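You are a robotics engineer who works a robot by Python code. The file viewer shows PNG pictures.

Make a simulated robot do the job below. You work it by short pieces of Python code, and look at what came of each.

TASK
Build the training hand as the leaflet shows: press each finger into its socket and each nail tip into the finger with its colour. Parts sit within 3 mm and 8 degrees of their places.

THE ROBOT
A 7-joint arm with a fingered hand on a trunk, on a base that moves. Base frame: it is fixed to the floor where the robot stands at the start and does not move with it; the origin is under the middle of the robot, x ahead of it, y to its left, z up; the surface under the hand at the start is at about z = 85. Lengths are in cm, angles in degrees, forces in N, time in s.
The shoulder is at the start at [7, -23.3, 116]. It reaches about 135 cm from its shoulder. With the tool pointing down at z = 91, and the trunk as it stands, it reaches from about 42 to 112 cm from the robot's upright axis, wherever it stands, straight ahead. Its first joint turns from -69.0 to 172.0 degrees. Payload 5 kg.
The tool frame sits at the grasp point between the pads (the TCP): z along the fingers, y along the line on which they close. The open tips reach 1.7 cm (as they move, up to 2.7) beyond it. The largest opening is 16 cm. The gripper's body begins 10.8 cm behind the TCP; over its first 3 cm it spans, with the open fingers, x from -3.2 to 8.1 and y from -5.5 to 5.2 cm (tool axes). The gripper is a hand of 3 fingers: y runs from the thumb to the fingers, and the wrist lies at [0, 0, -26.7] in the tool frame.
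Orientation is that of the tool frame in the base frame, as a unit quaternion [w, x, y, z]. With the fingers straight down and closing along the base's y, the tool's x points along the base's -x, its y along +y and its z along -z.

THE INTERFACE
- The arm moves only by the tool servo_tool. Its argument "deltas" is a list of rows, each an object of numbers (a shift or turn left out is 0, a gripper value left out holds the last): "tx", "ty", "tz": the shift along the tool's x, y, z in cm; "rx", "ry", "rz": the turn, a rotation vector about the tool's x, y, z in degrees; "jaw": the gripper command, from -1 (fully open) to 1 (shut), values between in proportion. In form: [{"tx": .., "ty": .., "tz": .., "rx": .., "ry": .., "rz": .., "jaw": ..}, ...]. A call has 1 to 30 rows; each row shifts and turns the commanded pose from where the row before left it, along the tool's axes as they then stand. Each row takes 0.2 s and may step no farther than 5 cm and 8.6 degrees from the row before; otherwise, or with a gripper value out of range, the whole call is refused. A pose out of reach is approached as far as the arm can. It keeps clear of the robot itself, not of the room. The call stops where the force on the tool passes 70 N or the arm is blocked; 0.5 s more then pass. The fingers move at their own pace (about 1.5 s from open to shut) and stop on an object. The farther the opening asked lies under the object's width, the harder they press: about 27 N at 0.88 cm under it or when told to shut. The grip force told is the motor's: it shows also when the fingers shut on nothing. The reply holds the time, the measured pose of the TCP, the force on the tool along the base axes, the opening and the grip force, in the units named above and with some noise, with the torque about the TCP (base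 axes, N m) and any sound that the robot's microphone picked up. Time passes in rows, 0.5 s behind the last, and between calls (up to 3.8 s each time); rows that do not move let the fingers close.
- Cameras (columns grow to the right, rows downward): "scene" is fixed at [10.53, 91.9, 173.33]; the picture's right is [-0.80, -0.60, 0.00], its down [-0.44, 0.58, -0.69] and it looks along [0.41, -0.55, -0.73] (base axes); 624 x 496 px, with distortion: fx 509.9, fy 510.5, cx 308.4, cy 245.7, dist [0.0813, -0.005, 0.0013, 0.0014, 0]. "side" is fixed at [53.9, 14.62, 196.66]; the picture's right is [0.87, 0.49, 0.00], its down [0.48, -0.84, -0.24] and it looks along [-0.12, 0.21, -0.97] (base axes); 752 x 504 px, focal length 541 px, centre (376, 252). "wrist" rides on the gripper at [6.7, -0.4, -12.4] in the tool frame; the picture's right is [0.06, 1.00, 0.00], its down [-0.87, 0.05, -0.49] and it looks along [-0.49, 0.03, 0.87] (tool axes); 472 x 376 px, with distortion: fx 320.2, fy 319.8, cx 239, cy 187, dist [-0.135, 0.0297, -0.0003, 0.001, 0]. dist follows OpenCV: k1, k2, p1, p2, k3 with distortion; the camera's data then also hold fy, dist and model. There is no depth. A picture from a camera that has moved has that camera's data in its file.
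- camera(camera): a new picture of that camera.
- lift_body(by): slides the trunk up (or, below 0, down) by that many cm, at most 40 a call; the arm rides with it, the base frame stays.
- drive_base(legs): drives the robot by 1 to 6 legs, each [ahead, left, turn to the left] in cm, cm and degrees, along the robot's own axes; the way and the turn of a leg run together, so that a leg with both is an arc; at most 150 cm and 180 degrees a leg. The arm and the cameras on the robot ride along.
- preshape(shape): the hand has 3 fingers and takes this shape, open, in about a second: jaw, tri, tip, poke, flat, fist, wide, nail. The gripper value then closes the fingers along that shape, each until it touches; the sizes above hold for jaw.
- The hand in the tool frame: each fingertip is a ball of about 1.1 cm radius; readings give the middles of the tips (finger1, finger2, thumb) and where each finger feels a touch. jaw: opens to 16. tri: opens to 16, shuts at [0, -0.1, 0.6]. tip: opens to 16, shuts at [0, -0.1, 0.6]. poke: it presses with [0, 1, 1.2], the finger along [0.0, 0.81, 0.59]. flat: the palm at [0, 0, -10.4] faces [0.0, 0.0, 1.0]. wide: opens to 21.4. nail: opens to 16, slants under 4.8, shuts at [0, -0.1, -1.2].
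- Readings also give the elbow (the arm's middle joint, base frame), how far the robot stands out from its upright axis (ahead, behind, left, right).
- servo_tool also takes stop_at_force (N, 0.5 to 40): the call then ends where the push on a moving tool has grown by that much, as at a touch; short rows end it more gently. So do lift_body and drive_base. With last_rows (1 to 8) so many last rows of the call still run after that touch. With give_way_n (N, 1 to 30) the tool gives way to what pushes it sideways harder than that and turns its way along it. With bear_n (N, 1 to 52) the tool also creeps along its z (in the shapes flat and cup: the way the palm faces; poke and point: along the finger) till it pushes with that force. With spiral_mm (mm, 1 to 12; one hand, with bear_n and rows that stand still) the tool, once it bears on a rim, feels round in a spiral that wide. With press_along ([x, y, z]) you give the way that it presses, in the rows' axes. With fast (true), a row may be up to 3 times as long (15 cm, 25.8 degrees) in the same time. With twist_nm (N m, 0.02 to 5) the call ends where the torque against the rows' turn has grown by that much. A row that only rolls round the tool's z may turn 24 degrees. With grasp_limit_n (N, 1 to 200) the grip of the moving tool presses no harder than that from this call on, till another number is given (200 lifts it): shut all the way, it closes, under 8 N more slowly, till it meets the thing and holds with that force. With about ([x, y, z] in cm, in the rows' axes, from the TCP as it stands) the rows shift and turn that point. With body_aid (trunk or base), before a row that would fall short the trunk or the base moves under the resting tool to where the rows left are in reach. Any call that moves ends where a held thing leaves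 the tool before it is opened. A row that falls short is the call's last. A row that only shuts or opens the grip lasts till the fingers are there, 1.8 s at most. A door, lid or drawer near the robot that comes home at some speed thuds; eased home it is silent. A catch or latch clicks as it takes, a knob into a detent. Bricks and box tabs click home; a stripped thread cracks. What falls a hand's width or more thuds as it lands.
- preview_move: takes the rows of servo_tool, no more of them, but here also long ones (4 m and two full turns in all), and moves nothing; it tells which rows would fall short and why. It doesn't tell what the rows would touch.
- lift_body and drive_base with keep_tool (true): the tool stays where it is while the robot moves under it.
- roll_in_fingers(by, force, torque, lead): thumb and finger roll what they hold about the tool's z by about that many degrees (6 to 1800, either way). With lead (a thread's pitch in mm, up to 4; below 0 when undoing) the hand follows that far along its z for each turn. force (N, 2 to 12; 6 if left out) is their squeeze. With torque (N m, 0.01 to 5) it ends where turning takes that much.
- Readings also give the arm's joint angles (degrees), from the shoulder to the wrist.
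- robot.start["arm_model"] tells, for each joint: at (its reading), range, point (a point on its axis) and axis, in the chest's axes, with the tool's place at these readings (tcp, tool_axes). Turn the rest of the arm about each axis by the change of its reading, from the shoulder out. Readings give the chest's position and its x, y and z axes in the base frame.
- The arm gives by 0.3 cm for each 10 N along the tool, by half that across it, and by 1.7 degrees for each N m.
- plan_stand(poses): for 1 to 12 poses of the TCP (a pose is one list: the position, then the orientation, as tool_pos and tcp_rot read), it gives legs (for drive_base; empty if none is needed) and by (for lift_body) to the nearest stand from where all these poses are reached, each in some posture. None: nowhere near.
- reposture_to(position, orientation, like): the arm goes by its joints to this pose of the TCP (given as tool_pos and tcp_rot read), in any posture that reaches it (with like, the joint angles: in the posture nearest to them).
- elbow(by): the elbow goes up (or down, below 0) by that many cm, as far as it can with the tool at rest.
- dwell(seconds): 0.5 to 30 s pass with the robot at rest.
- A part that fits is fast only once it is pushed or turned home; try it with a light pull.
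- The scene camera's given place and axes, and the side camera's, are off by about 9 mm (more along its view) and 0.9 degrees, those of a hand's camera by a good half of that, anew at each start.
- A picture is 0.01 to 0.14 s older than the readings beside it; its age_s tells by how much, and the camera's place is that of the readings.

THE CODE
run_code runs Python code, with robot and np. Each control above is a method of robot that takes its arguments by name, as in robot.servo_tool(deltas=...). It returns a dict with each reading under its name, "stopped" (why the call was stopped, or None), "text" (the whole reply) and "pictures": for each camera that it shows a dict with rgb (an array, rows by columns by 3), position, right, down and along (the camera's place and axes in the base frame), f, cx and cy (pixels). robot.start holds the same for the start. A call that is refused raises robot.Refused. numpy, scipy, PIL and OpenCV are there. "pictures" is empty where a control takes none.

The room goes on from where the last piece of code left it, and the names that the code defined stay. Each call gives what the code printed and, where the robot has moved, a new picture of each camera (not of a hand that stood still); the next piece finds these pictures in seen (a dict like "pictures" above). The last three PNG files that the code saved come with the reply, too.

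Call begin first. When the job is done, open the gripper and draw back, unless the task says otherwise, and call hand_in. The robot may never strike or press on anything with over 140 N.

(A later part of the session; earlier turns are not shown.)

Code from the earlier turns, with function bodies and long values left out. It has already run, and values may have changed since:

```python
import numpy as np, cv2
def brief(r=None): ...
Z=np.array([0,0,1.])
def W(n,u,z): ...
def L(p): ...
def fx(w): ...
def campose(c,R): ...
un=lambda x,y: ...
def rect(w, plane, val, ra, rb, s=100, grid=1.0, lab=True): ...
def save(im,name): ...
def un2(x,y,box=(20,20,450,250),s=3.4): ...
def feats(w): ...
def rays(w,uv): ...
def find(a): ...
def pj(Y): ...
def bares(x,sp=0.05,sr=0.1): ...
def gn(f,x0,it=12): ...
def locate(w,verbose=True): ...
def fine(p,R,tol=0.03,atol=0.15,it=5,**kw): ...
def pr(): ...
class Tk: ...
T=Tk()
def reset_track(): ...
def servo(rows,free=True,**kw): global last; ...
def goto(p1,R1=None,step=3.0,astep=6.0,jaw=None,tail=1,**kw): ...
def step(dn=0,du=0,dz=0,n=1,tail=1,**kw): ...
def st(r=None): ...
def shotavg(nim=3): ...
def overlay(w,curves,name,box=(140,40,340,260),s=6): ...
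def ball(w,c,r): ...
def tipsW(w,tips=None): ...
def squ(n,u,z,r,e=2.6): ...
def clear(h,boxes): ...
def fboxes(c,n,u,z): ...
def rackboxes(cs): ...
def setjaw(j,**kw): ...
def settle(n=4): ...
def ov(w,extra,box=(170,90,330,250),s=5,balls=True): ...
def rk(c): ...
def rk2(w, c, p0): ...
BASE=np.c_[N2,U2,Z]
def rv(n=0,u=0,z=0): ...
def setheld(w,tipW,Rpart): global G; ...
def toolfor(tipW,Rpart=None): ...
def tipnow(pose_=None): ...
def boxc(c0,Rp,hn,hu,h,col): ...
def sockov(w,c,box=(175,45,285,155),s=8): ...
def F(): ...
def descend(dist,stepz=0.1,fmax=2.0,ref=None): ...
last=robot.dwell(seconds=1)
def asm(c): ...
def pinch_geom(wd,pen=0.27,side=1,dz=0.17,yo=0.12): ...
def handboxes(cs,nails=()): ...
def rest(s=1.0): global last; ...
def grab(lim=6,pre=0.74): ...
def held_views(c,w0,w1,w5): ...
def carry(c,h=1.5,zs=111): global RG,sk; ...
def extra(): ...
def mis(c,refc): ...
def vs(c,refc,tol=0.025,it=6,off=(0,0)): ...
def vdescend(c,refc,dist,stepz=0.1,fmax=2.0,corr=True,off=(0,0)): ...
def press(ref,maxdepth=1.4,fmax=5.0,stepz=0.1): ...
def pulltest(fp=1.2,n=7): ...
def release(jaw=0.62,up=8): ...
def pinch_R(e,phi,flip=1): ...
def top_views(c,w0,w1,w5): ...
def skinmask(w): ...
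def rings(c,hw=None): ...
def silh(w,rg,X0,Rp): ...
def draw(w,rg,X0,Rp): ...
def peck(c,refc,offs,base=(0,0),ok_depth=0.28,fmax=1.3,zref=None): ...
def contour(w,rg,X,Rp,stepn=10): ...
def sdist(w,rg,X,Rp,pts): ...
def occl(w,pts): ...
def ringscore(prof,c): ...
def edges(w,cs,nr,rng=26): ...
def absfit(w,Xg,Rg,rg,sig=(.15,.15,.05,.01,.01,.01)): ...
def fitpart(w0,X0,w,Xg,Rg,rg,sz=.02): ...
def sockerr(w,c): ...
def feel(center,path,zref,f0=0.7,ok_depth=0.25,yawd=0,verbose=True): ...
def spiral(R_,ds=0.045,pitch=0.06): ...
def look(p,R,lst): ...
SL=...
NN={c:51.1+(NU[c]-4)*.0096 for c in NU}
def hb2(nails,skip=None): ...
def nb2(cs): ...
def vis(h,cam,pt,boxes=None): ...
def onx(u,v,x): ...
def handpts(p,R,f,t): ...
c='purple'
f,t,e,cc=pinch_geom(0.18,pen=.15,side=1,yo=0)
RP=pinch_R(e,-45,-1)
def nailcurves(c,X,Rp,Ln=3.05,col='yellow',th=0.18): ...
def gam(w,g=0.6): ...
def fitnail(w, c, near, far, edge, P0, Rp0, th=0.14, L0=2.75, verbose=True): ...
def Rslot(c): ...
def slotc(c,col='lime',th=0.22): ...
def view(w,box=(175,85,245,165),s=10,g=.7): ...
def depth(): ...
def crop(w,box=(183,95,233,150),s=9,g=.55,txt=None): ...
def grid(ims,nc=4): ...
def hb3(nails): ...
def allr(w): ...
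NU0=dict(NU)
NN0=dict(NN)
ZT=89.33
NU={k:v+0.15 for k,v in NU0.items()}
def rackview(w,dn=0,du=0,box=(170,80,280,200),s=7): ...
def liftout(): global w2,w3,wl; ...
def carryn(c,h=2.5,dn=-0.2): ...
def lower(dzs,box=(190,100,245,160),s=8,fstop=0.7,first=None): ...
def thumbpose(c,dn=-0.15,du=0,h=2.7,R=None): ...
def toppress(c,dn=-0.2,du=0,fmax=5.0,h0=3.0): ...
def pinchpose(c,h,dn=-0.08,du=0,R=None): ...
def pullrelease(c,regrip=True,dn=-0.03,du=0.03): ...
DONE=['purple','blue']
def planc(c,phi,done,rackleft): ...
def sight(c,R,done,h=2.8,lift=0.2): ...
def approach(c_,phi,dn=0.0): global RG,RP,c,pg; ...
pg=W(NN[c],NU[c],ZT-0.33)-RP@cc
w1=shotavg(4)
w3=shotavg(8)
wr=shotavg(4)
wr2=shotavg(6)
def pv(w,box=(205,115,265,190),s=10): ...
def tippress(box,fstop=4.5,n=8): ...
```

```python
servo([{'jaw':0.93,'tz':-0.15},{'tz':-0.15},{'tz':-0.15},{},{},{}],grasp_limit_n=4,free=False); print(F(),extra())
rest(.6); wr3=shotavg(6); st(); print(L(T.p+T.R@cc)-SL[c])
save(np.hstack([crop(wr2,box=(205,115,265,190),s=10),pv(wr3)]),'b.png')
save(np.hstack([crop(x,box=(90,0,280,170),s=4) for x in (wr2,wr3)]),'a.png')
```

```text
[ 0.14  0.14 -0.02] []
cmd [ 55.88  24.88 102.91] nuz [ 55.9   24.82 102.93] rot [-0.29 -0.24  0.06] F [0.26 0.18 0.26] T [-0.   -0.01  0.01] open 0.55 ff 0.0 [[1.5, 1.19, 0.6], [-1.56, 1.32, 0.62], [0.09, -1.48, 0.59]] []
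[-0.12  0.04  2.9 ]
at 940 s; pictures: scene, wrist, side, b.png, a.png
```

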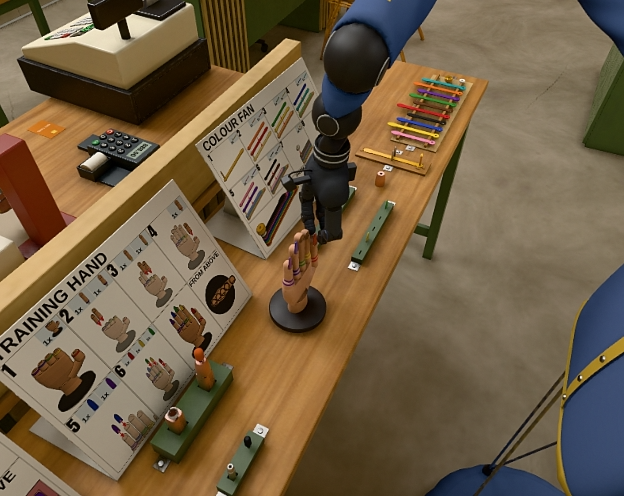

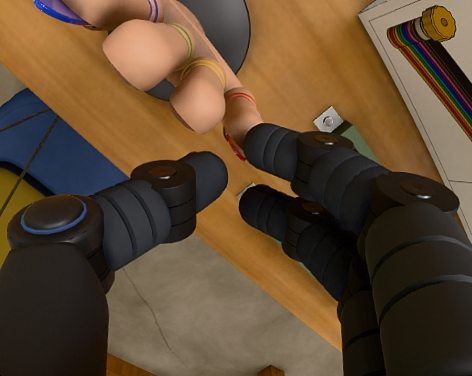

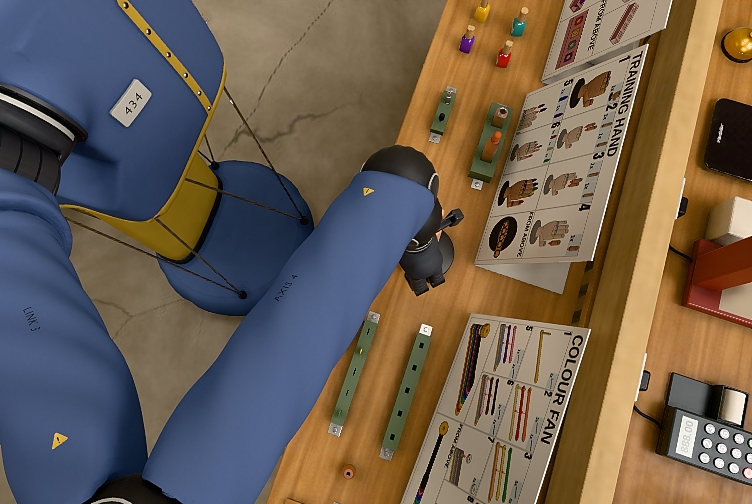

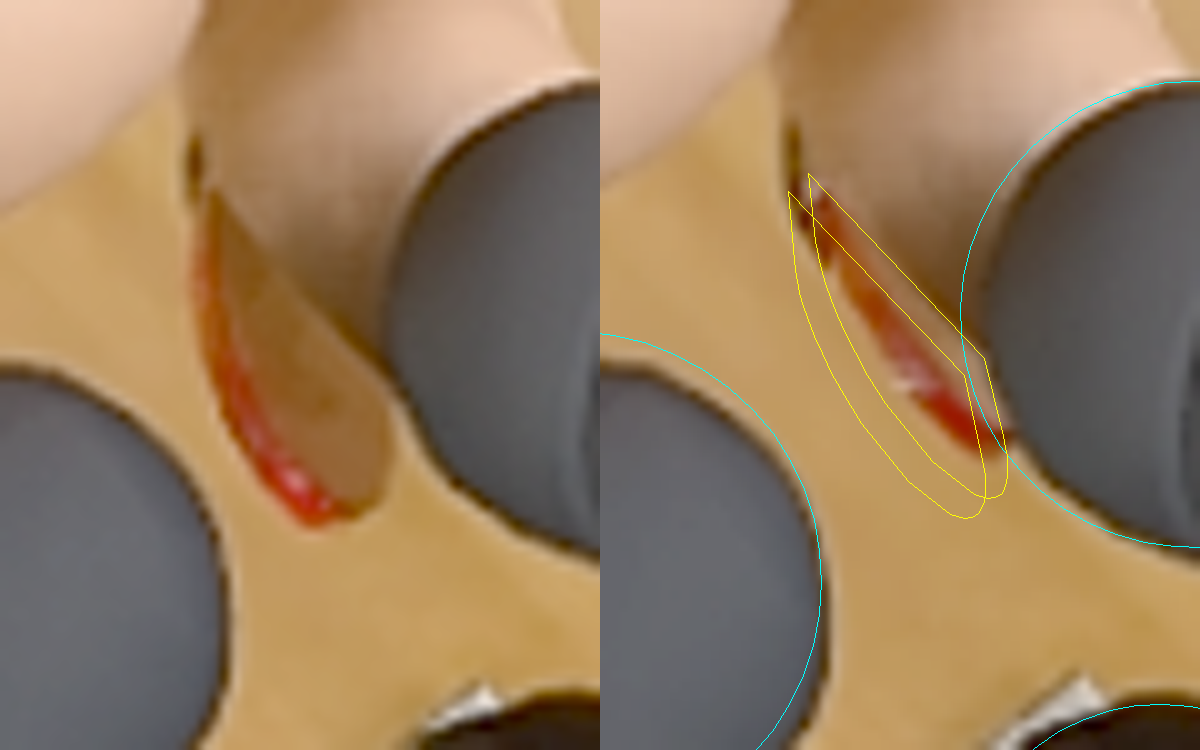

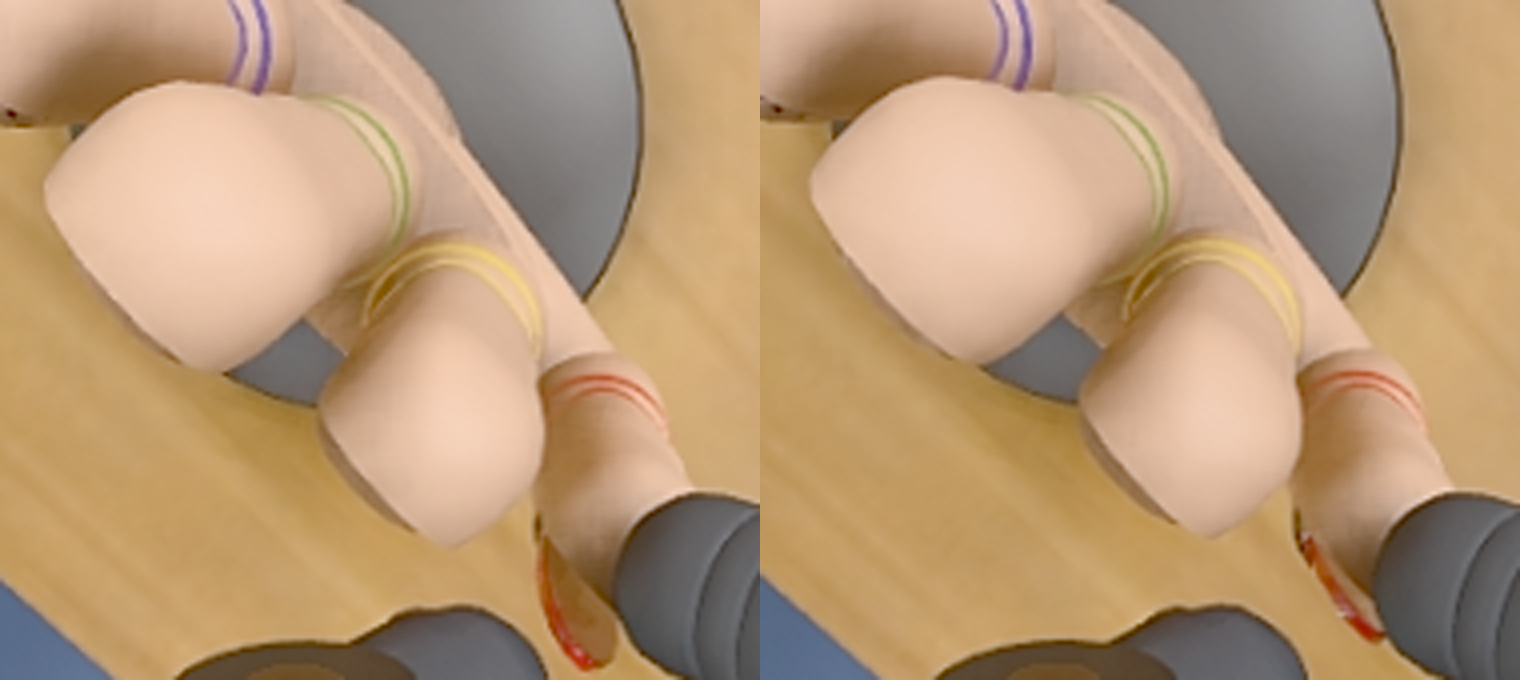

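```python
def touch(): return [l for l in last['text'].split('\n') if l.startswith('touch')]
def tippress(box,fstop=4.5,n=8):
    sn=False; ims=[]
    for g in (4,9):
        servo([{'jaw':1},{},{},{}],grasp_limit_n=g,free=False); x_=extra(); f_=F(); rest(.5); x_+=extra(); print(g,f_,F(),x_,touch(),last['fingertips'])
        ims.append(crop(shotavg(4),box=box,s=8,txt='%d N'%g)); sn=sn or any('snap' in l for l in x_)
        if sn: break
        if np.linalg.norm(F()[:2])>1.5: print('side load'); servo([{'jaw':.93},{},{}],free=False); n=0; break
    k=0
    while not sn and k<n:
        k+=1; step(dz=-0.045,tail=4,free=False); f_=F(); x_=extra(); h=(T.p+T.R@cc)[2]-SL[c][2]
        print('h %.2f'%h,f_,touch(),x_); sn=any('snap' in l for l in x_)
        ims.append(crop(shotavg(3),box=box,s=8,txt='%.2f F%.1f'%(h,f_[2])))
        if f_[2]>fstop or np.linalg.norm(f_[:2])>2: break
    save(grid(ims),'b.png'); return sn
step(dn=0.04,tail=2)
print(tippress((208,115,263,185))); st()
```

```text
4 [0.02 0.09 0.  ] [ 0.38 -0.32  0.19] [] ['touch: [[0.87, 0.14, 0.58], -, [0.51, 0.02, 0.45]]'] [[1.49, 0.75, 0.59], [-1.46, 0.71, 0.59], [0.01, -0.77, 0.5]]
9 [ 0.01 -0.   -0.06] [0.01 0.35 0.07] [] ['touch: [[0.87, 0.1, 0.52], -, [0.2, 0.07, 0.55]]'] [[1.49, 0.75, 0.59], [-1.55, 0.47, 0.53], [0.01, -0.68, 0.45]]
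h 2.86 [-0.04  0.15  0.15] ['touch: [[0.82, 0.13, 0.69], -, [0.15, -0.02, 0.49]]'] []
h 2.82 [-0.31  0.13 -0.02] ['touch: [[0.86, 0.1, 0.51], -, [0.27, 0.02, 0.52]]'] []
h 2.77 [-0.17 -0.04  0.15] ['touch: [[0.83, 0.07, 0.43], -, [0.18, -0.02, 0.6]]'] []
h 2.73 [0.13 0.24 0.08] ['touch: [[0.86, 0.14, 0.52], -, [0.19, 0.03, 0.45]]'] []
h 2.68 [0.3  0.46 2.32] ['touch: [[0.9, 0.02, 0.55], -, [0.2, 0.03, 0.53]]'] ['heard: snap']
True
cmd [ 55.94  24.88 102.7 ] nuz [ 55.9   24.71 102.75] rot [-0.18 -0.21 -0.04] F [0.3  0.46 2.32] T [ 0.04 -0.03 -0.01] open 0.0 ff 8.9 [[1.52, 0.62, 0.57], [-1.55, 0.47, 0.53], [0.01, -0.68, 0.45]] ['touch: [[0.9, 0.02, 0.55], -, [0.2, 0.03, 0.53]]', 'heard: snap']
at 949 s; pictures: scene, wrist, side, b.png
```

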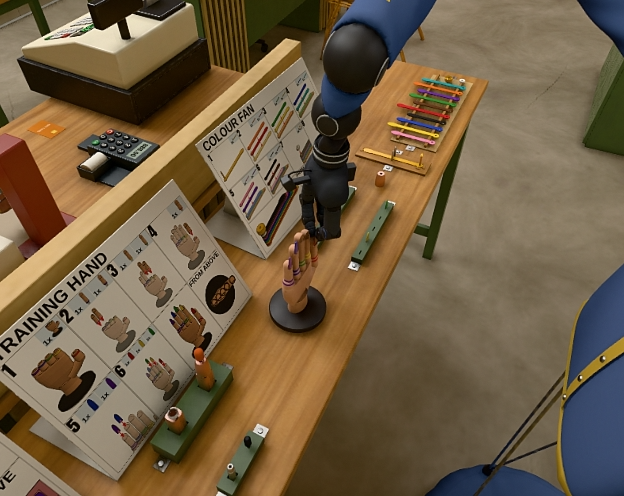

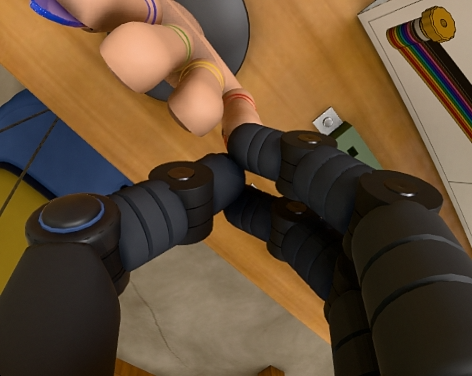

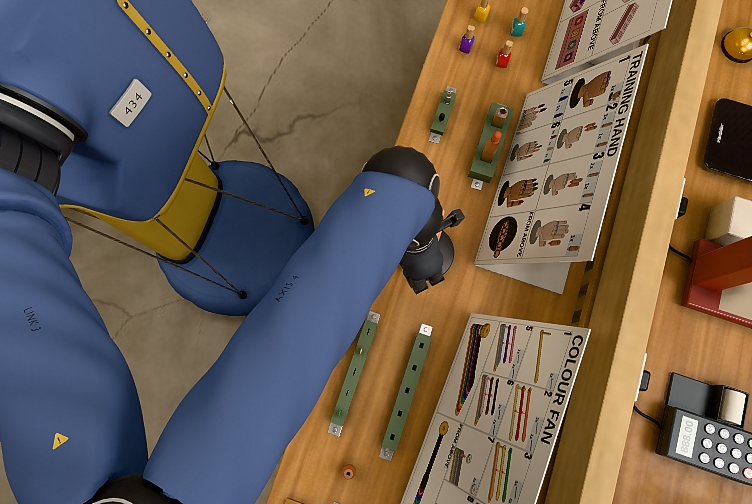

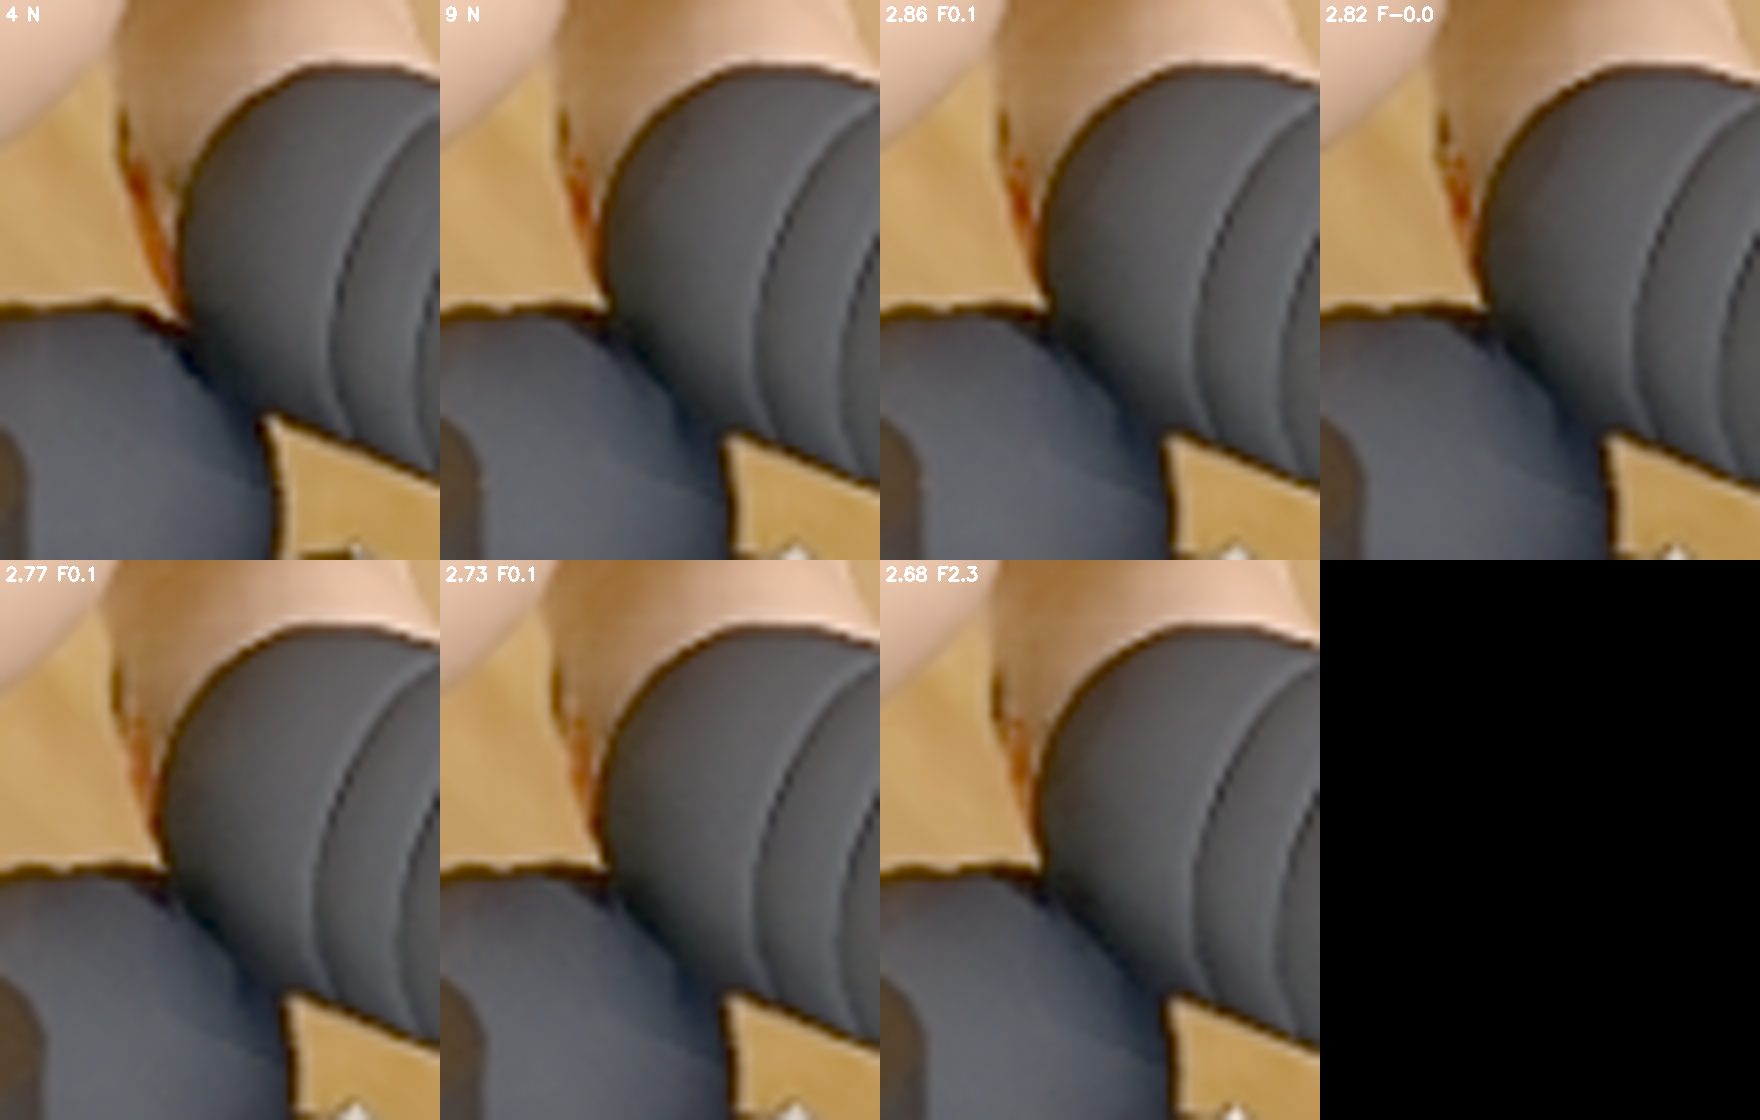

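```python
def pullrelease2(c,box=(150,40,300,200)):
    up=0
    for k in range(5):
        step(dz=0.07,tail=5,free=False); up+=.07; print('pull %.2f'%up,F(),extra())
        if F()[2]<-1.0: break
    servo([{'jaw':0.93},{},{},{}],grasp_limit_n=4,free=False); print(F(),extra())
    step(dz=0.6,n=3,tail=3,free=False); print(F())
    step(dz=1.4,n=4,tail=2); step(dz=1.5,n=3,tail=2); rest(.6); st()
    w=shotavg(5)
    cur=sum([nailcurves(k,W(*SL[k])+W(-.06,0,0),Rslot(k),Ln=2.7,th=0.14) for k in set(DONE+[c])],[])
    save(np.hstack([ov(gam(w,.7),[],box=box,s=6,balls=False),ov(gam(w,.7),cur,box=box,s=6,balls=False)]),'a.png'); return w
wq4=pullrelease2(c)
```

```text
pull 0.07 [0.85 0.66 1.51] []
pull 0.14 [ 0.32 -0.86 -0.08] []
pull 0.21 [0.68 0.31 0.2 ] []
pull 0.28 [ 1.58 -0.66 -0.24] []
pull 0.35 [0.87 0.01 0.34] []
[ 0.56  0.   -0.26] []
[ 0.45 -0.22  0.  ]
cmd [ 55.95  24.89 106.55] nuz [ 55.94  24.94 106.6 ] rot [-0.22 -0.1   0.06] F [-0.11 -0.03 -0.12] T [0.02 0.05 0.01] open 0.63 ff 0.1 [[1.51, 1.31, 0.66], [-1.54, 1.28, 0.61], [-0.03, -1.53, 0.56]] []
at 962 s; pictures: scene, wrist, side, a.png
```

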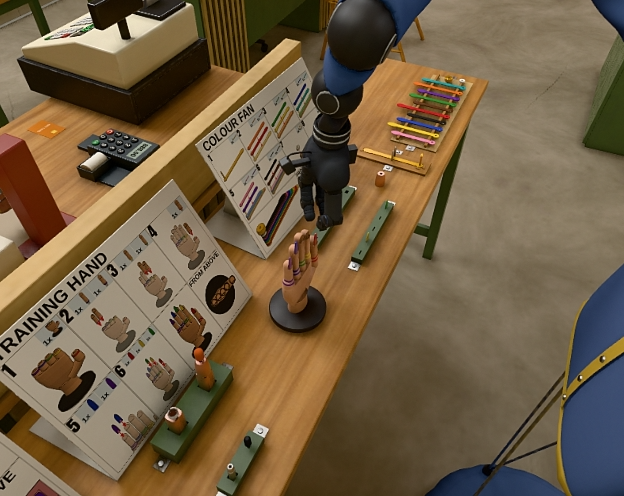

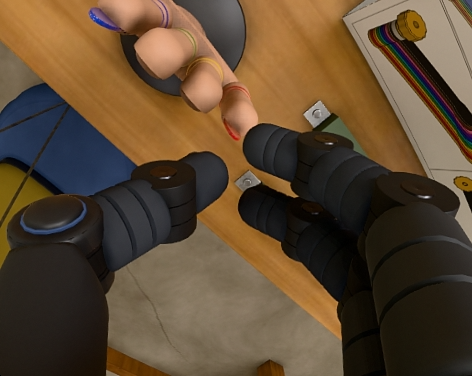

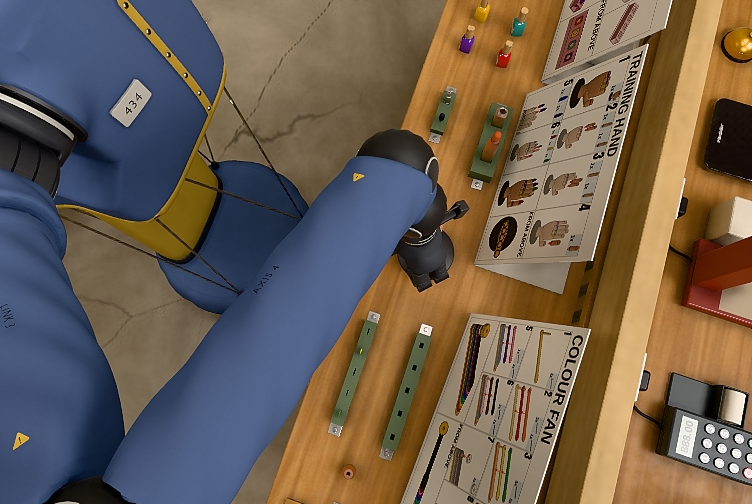

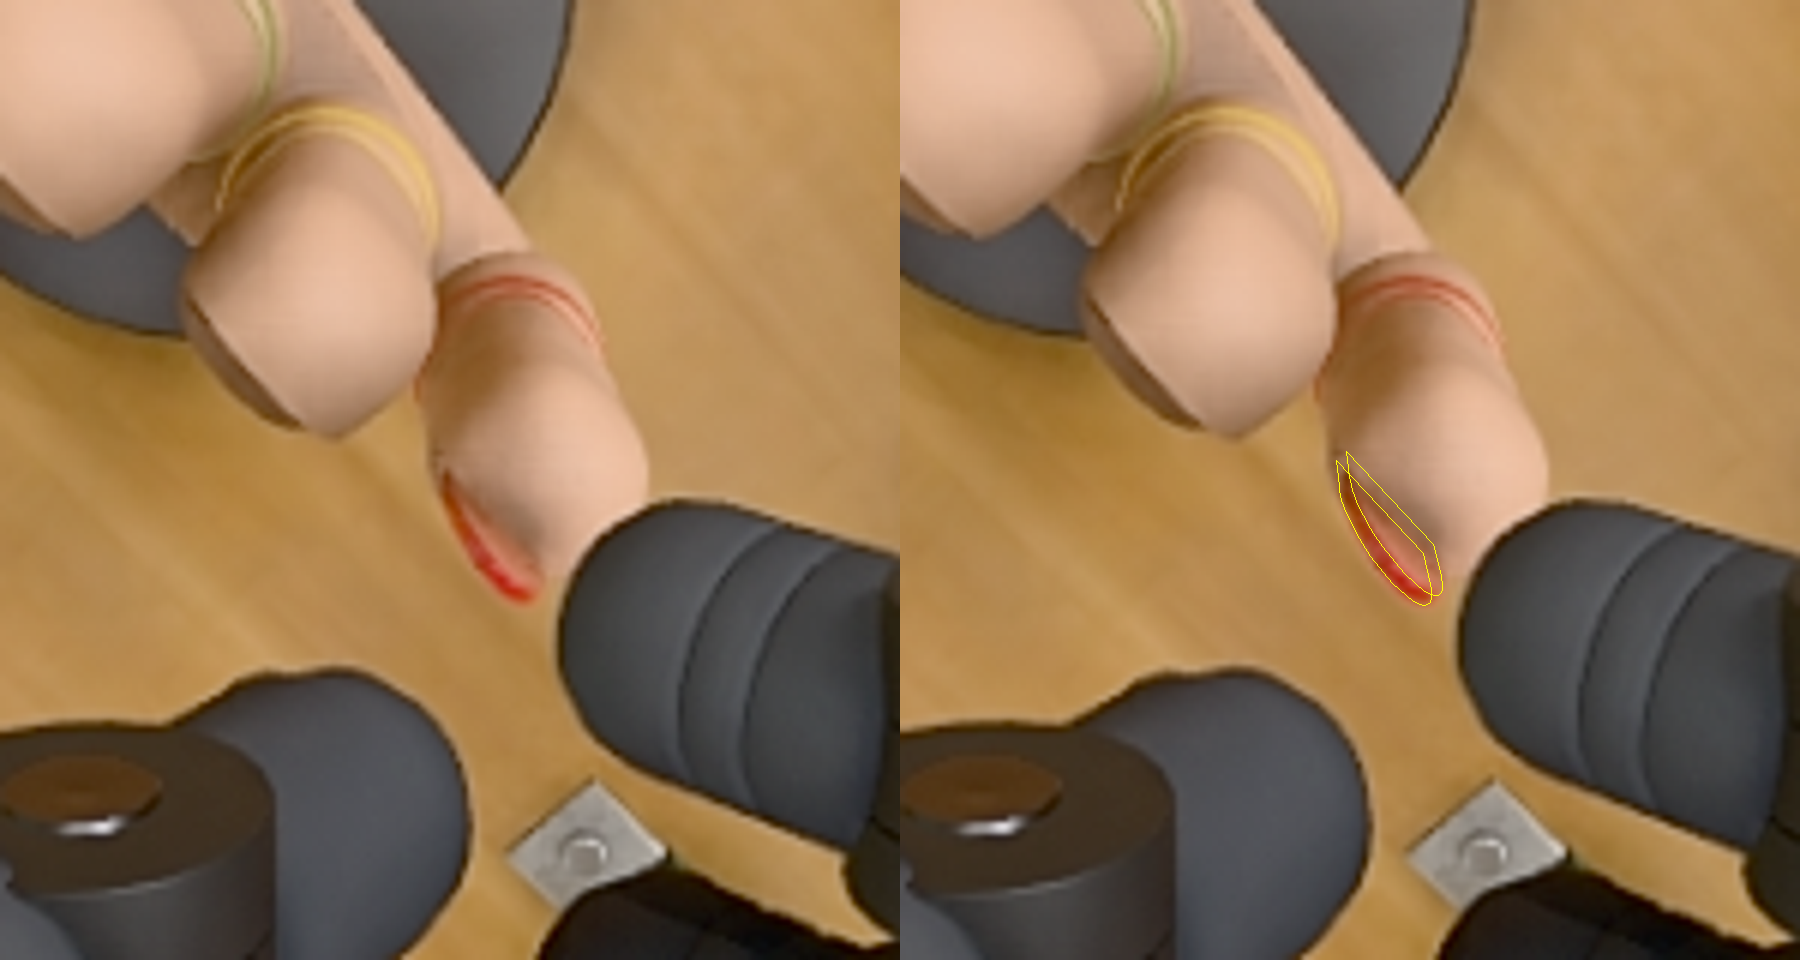

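```python
DONE=['purple','blue','red']; LEFT=['yellow','green']
NU['yellow']=NU0['yellow']-0.03; NN['yellow']=NN0['yellow']+0.03
if approach('yellow',0):
    settle(4); goto(pg+0.5*Z,RP,step=.35); goto(pg,RP,step=.25); rest(1); st()
    w0=shotavg(5); save(rackview(w0,box=(185,110,295,220)),'a.png')
```

```text
(0.92, 'th', 'rack', np.float64(0.0))
every row is in reach
cmd [50.56  7.58 90.66] nuz [50.62  7.59 90.68] rot [ 0.25 -0.07  0.08] F [-0.1   0.13 -0.25] T [-0.03  0.01 -0.02] open 1.31 ff 0.1 [[1.49, 1.7, 0.61], [-1.44, 1.58, 0.48], [-0.07, -1.79, 0.47]] []
t 972.0 pos [48.24 17.11 90.68] yaw/pitch/roll [-123.8    -3.4     3.12] F [-0.1, -0.3, 1.2] T [-0.03, 0.0, -0.02] open 1.31 ff 0.1 J [113.5, 51.0, -127.0, 131.7, -65.6, -5.6, -149.4]
cmd [50.55  7.6  89.47] nuz [50.6   7.75 89.58] rot [ 0.   -0.03 -0.03] F [-0.19  0.13 -0.14] T [-0.02  0.    0.01] open 1.31 ff 0.1 [[1.49, 1.7, 0.61], [-1.44, 1.58, 0.48], [-0.07, -1.79, 0.47]] []
at 977 s; pictures: scene, wrist, side, a.png
```

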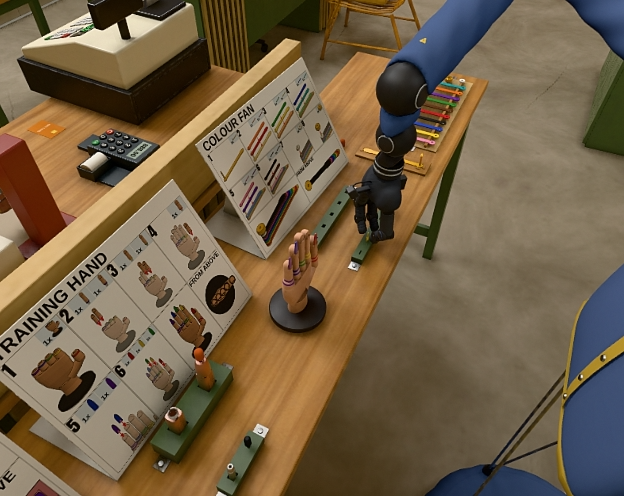

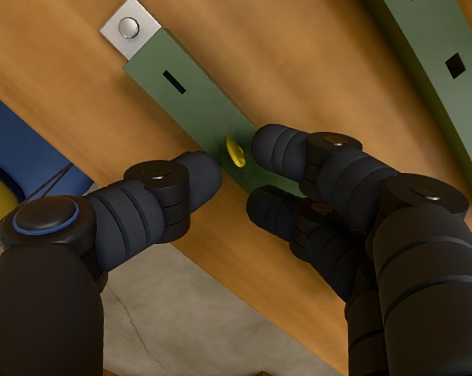

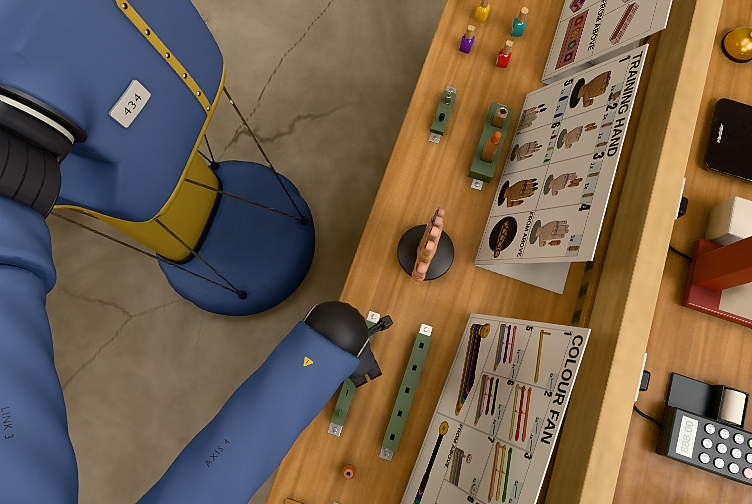

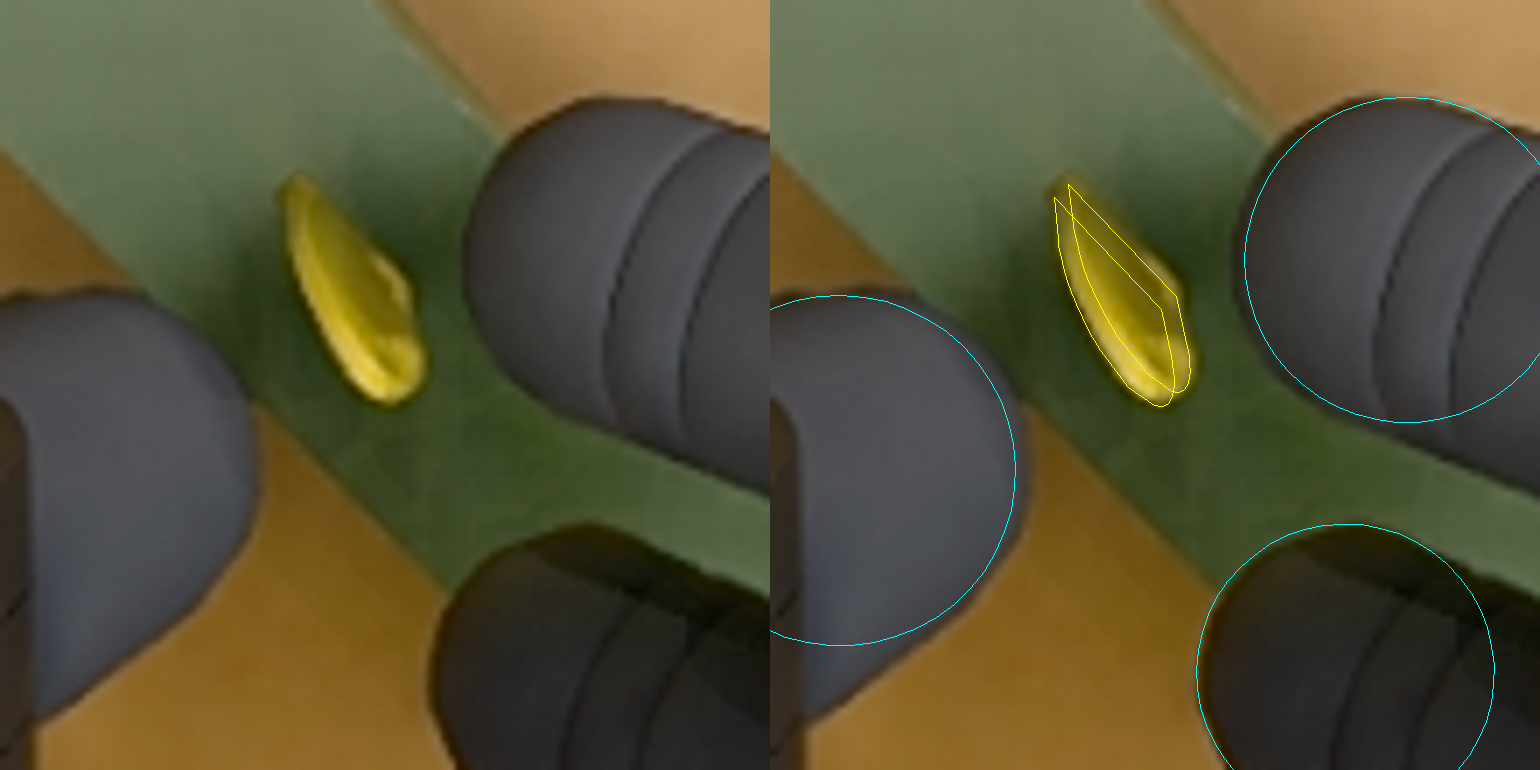

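```python
def grab(box=(205,115,265,185)):
    global w1,w3
    servo([{'jaw':.93},{},{}],grasp_limit_n=4,free=False)
    servo([{'jaw':1},{},{},{}],grasp_limit_n=4,free=False); rest(1.0); st(); print(extra())
    assert np.linalg.norm(F())<1.2
    w1=shotavg(4)
    setheld(w1,W(NN[c],NU[c],ZT-3.12),BASE)
    ims=[ov(gam(w1),[],box=box,s=8,balls=False)]
    for dz in (0.25,0.35,0.6):
        step(dz=dz,n=3,tail=3); print(F(),last['finger_force'],extra())
    ims.append(ov(gam(shotavg(3)),[],box=box,s=8,balls=False))
    step(dz=1.5,n=4,tail=2); step(dz=3,n=4,tail=2); rest(1.5); w3=shotavg(8); st()
    Xn,Rn=tipnow(w3['tool'])
    ims+=[ov(gam(w3),[],box=box,s=8,balls=False),ov(gam(w3),nailcurves(c,Xn,Rn,Ln=3.12,th=.14),box=box,s=8)]
    save(np.hstack(ims),'a.png')
grab()
```

```text
cmd [50.55  7.6  89.47] nuz [50.6   7.75 89.58] rot [ 0.   -0.03 -0.03] F [ 0.11  0.14 -0.1 ] T [ 0.02  0.01 -0.02] open 0.0 ff 4.0 [[1.49, 0.75, 0.59], [-1.6, 0.73, 0.54], [-0.03, -0.7, 0.39]] ['touch: [[0.9, 0.15, 0.43], -, [0.31, 0.12, 0.59]]']
[]
[-0.2   0.27  0.21] 3.5 []
[-0.13  0.41  0.4 ] 3.5 []
[0.02 0.36 0.16] 3.7 []
cmd [50.54  7.62 95.15] nuz [50.52  7.53 95.12] rot [ 0.   -0.03 -0.03] F [-0.19 -0.13  0.  ] T [ 0.01 -0.    0.03] open 0.0 ff 4.0 [[1.49, 0.75, 0.59], [-1.6, 0.73, 0.54], [0.03, -0.68, 0.49]] ['touch: [[0.91, 0.16, 0.46], -, [0.32, 0.07, 0.55]]']
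at 989 s; pictures: scene, wrist, side, a.png
```

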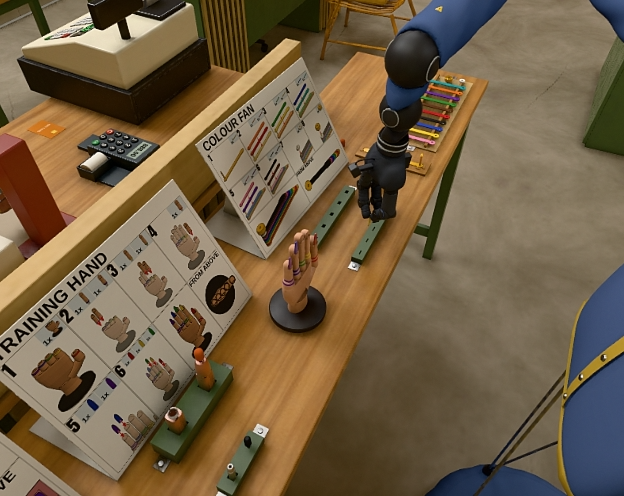

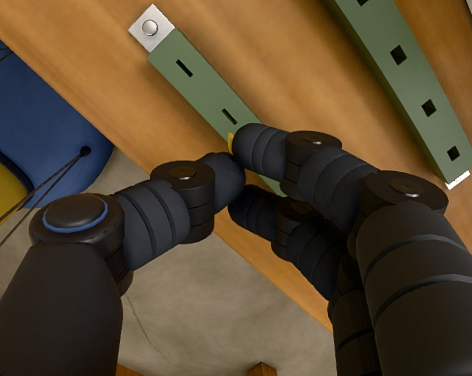

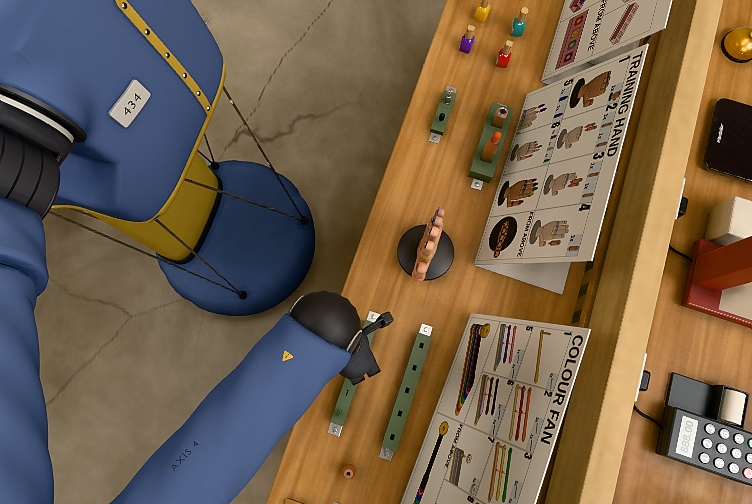

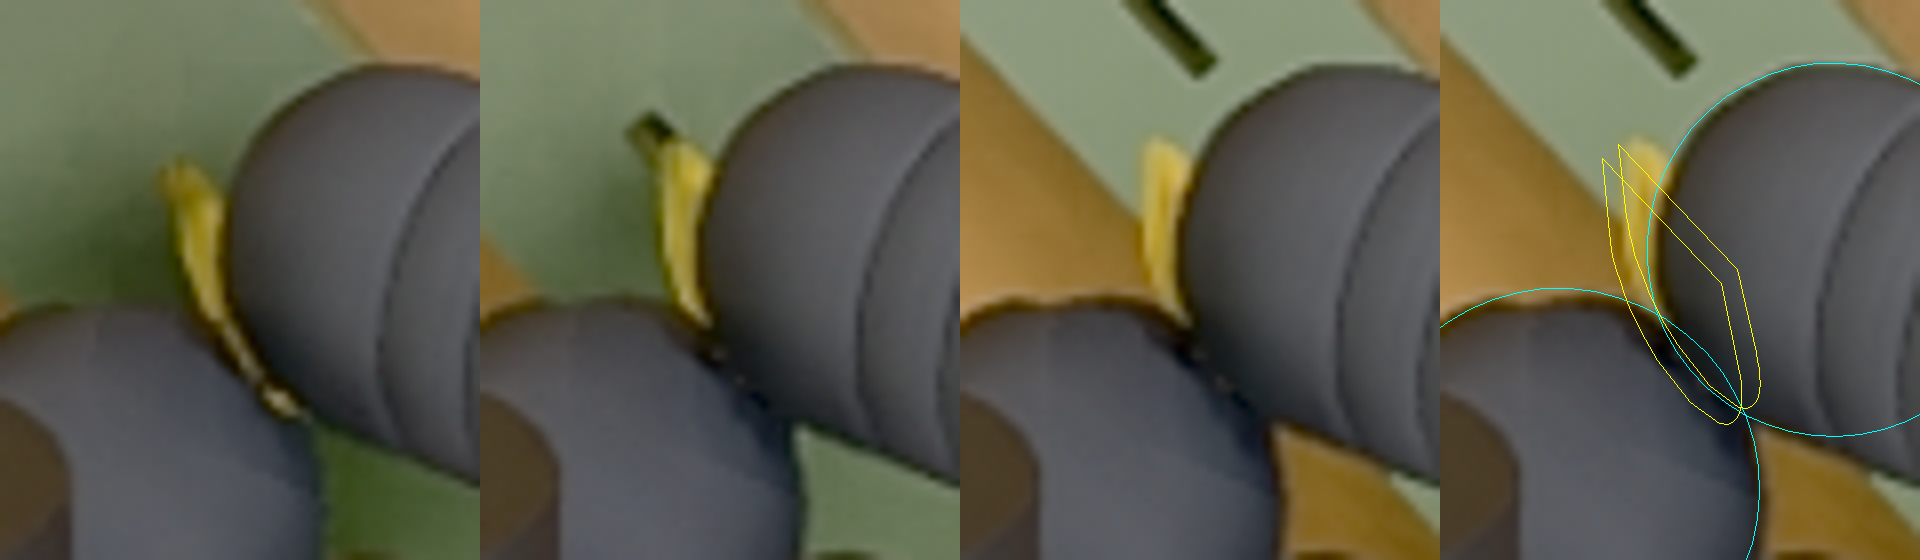

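```python
rest(4); wa=shotavg(6); settle(8); rest(.6); wb=shotavg(6); st()
save(np.hstack([crop(x,box=(215,122,255,177),s=14,g=.6) for x in (w3,wa,wb)]),'a.png')
```

```text
cmd [50.5   7.63 95.16] nuz [50.47  7.62 95.09] rot [0.22 0.04 0.08] F [-0.01  0.04 -0.04] T [-0.03  0.02 -0.03] open 0.0 ff 3.6 [[1.49, 0.75, 0.59], [-1.48, 0.69, 0.62], [0.03, -0.68, 0.49]] ['touch: [[0.87, 0.21, 0.52], -, [0.2, 0.07, 0.5]]']
at 999 s; pictures: scene, wrist, side, a.png
```

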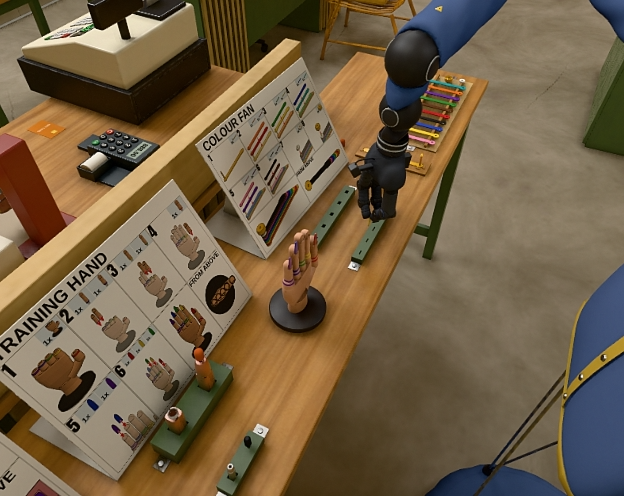

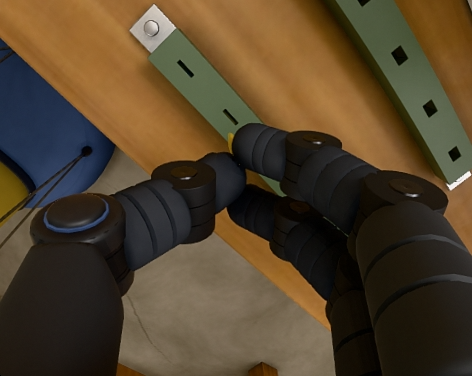

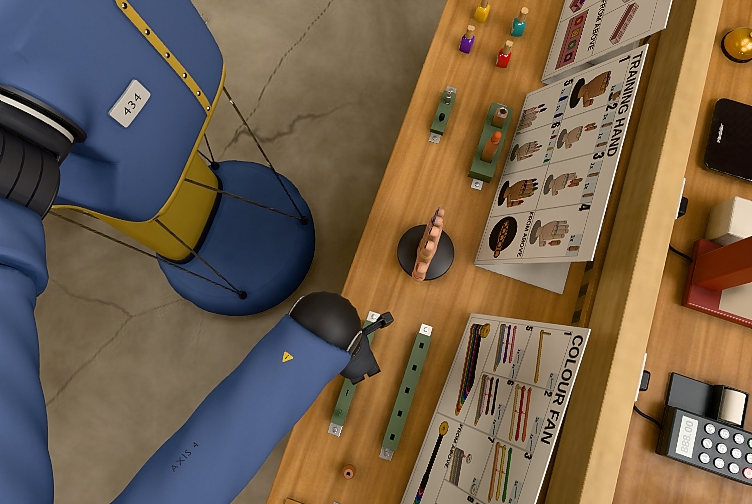

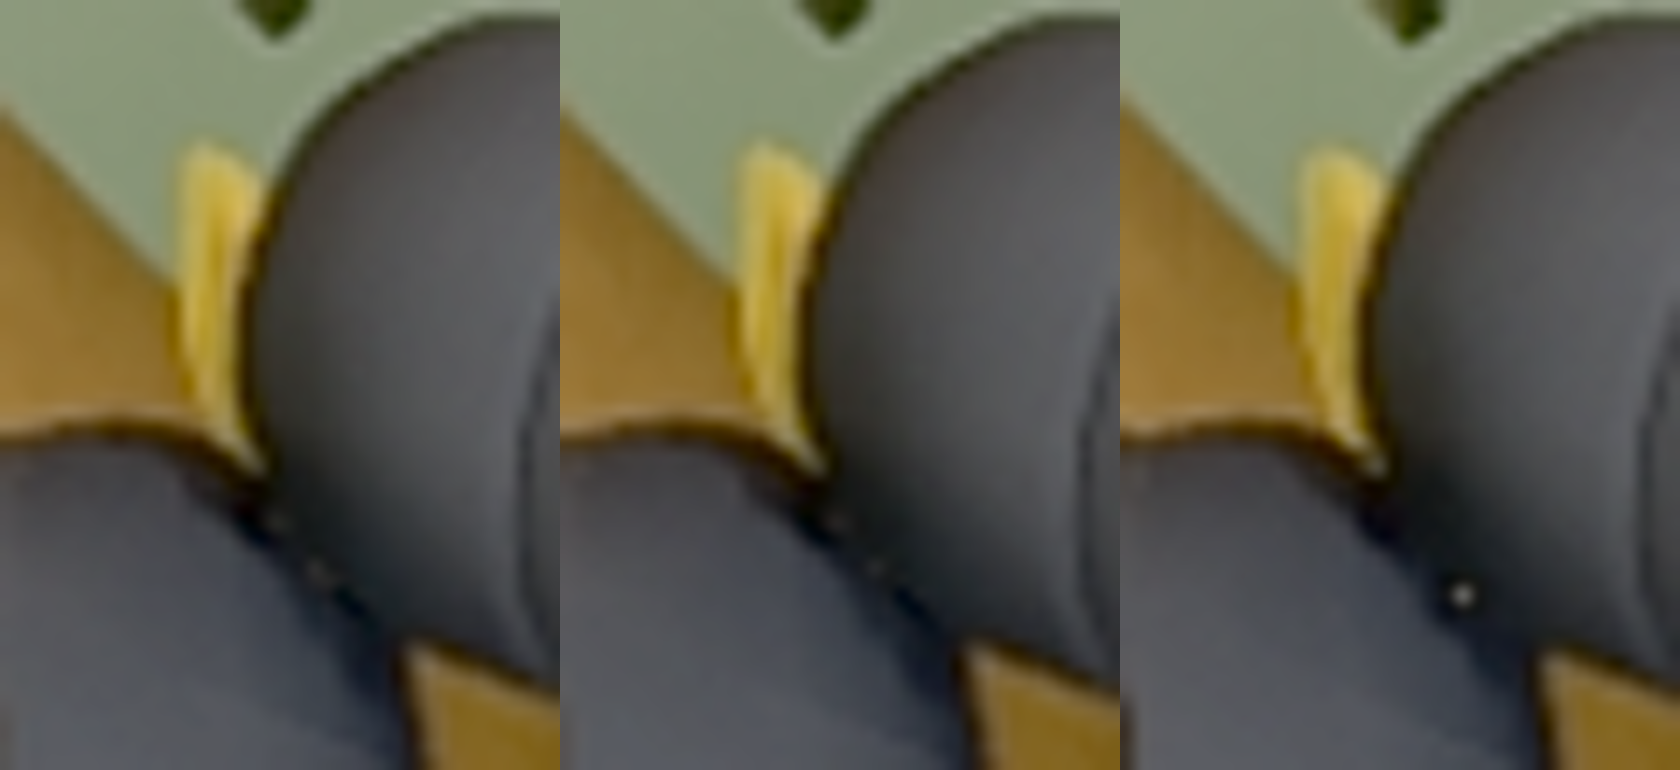

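```python
Xn,Rn=tipnow(wb['tool'])
Xb=Xn+W(0.18,0.02,-0.08); Rp=rv(0,-1.5,0)@Rn
print(L(Rp[:,2]))
setheld(wb,Xb,Rp)
save(ov(gam(wb),nailcurves(c,Xb,Rp,Ln=3.12,th=.14),box=(215,122,255,177),s=12),'b.png')
carryn(c,h=1.9); settle(4); rest(.8); st(); brief()
wA=shotavg(6); save(view(wA,box=(190,90,270,180)),'a.png')
```

```text
[-0.03 -0.    1.  ]
1.5 [(1.3, 'f1', 'green_up'), (1.52, 'th', 'green_up'), (2.01, 'f1', 'yellow_up')]
0 [(0.47, 'f1', 'green_up'), (0.51, 'f1', 'yellow_up'), (0.79, 'th', 'green_up')]
-0.3 [(0.21, 'f1', 'yellow_up'), (0.44, 'f1', 'green_up'), (0.72, 'th', 'yellow_up')]
-0.55 [(-0.04, 'f1', 'yellow_up'), (0.44, 'f1', 'green_up'), (0.56, 'th', 'yellow_up')]
every row is in reach (3.44, 'f1', 'green_up')
cmd [ 55.89  28.02 109.48] nuz [ 55.82  28.03 109.43] rot [ 0.23  1.45 -1.97] F [-0.26 -0.22 -0.16] T [0.   0.01 0.  ] open 0.0 ff 3.6 [[1.49, 0.75, 0.59], [-1.48, 0.69, 0.62], [0.03, -0.68, 0.49]] ['touch: [[0.94, 0.22, 0.53], -, [0.25, 0.09, 0.56]]']
cmd [ 55.87  28.01 109.45] nuz [ 55.87  28.04 109.38] rot [ 0.27  1.7  -2.02] F [ 0.07 -0.09  0.1 ] T [0.   0.01 0.  ] open 0.0 ff 3.3 [[1.49, 0.75, 0.59], [-1.48, 0.69, 0.62], [0.03, -0.68, 0.49]] ['touch: [[0.89, 0.14, 0.49], -, [0.24, 0.03, 0.46]]']
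t 1012.7 pos [ 49.49  38.18 109.38] yaw/pitch/roll [-125.96   -2.14    1.86] F [-0.1, -0.2, -0.6] T [0.0, 0.01, 0.0] open 0.0 ff 3.3 J [124.9, 28.6, -115.0, 122.9, -67.7, 18.5, -131.1]
at 1013 s; pictures: scene, wrist, side, b.png, a.png
```

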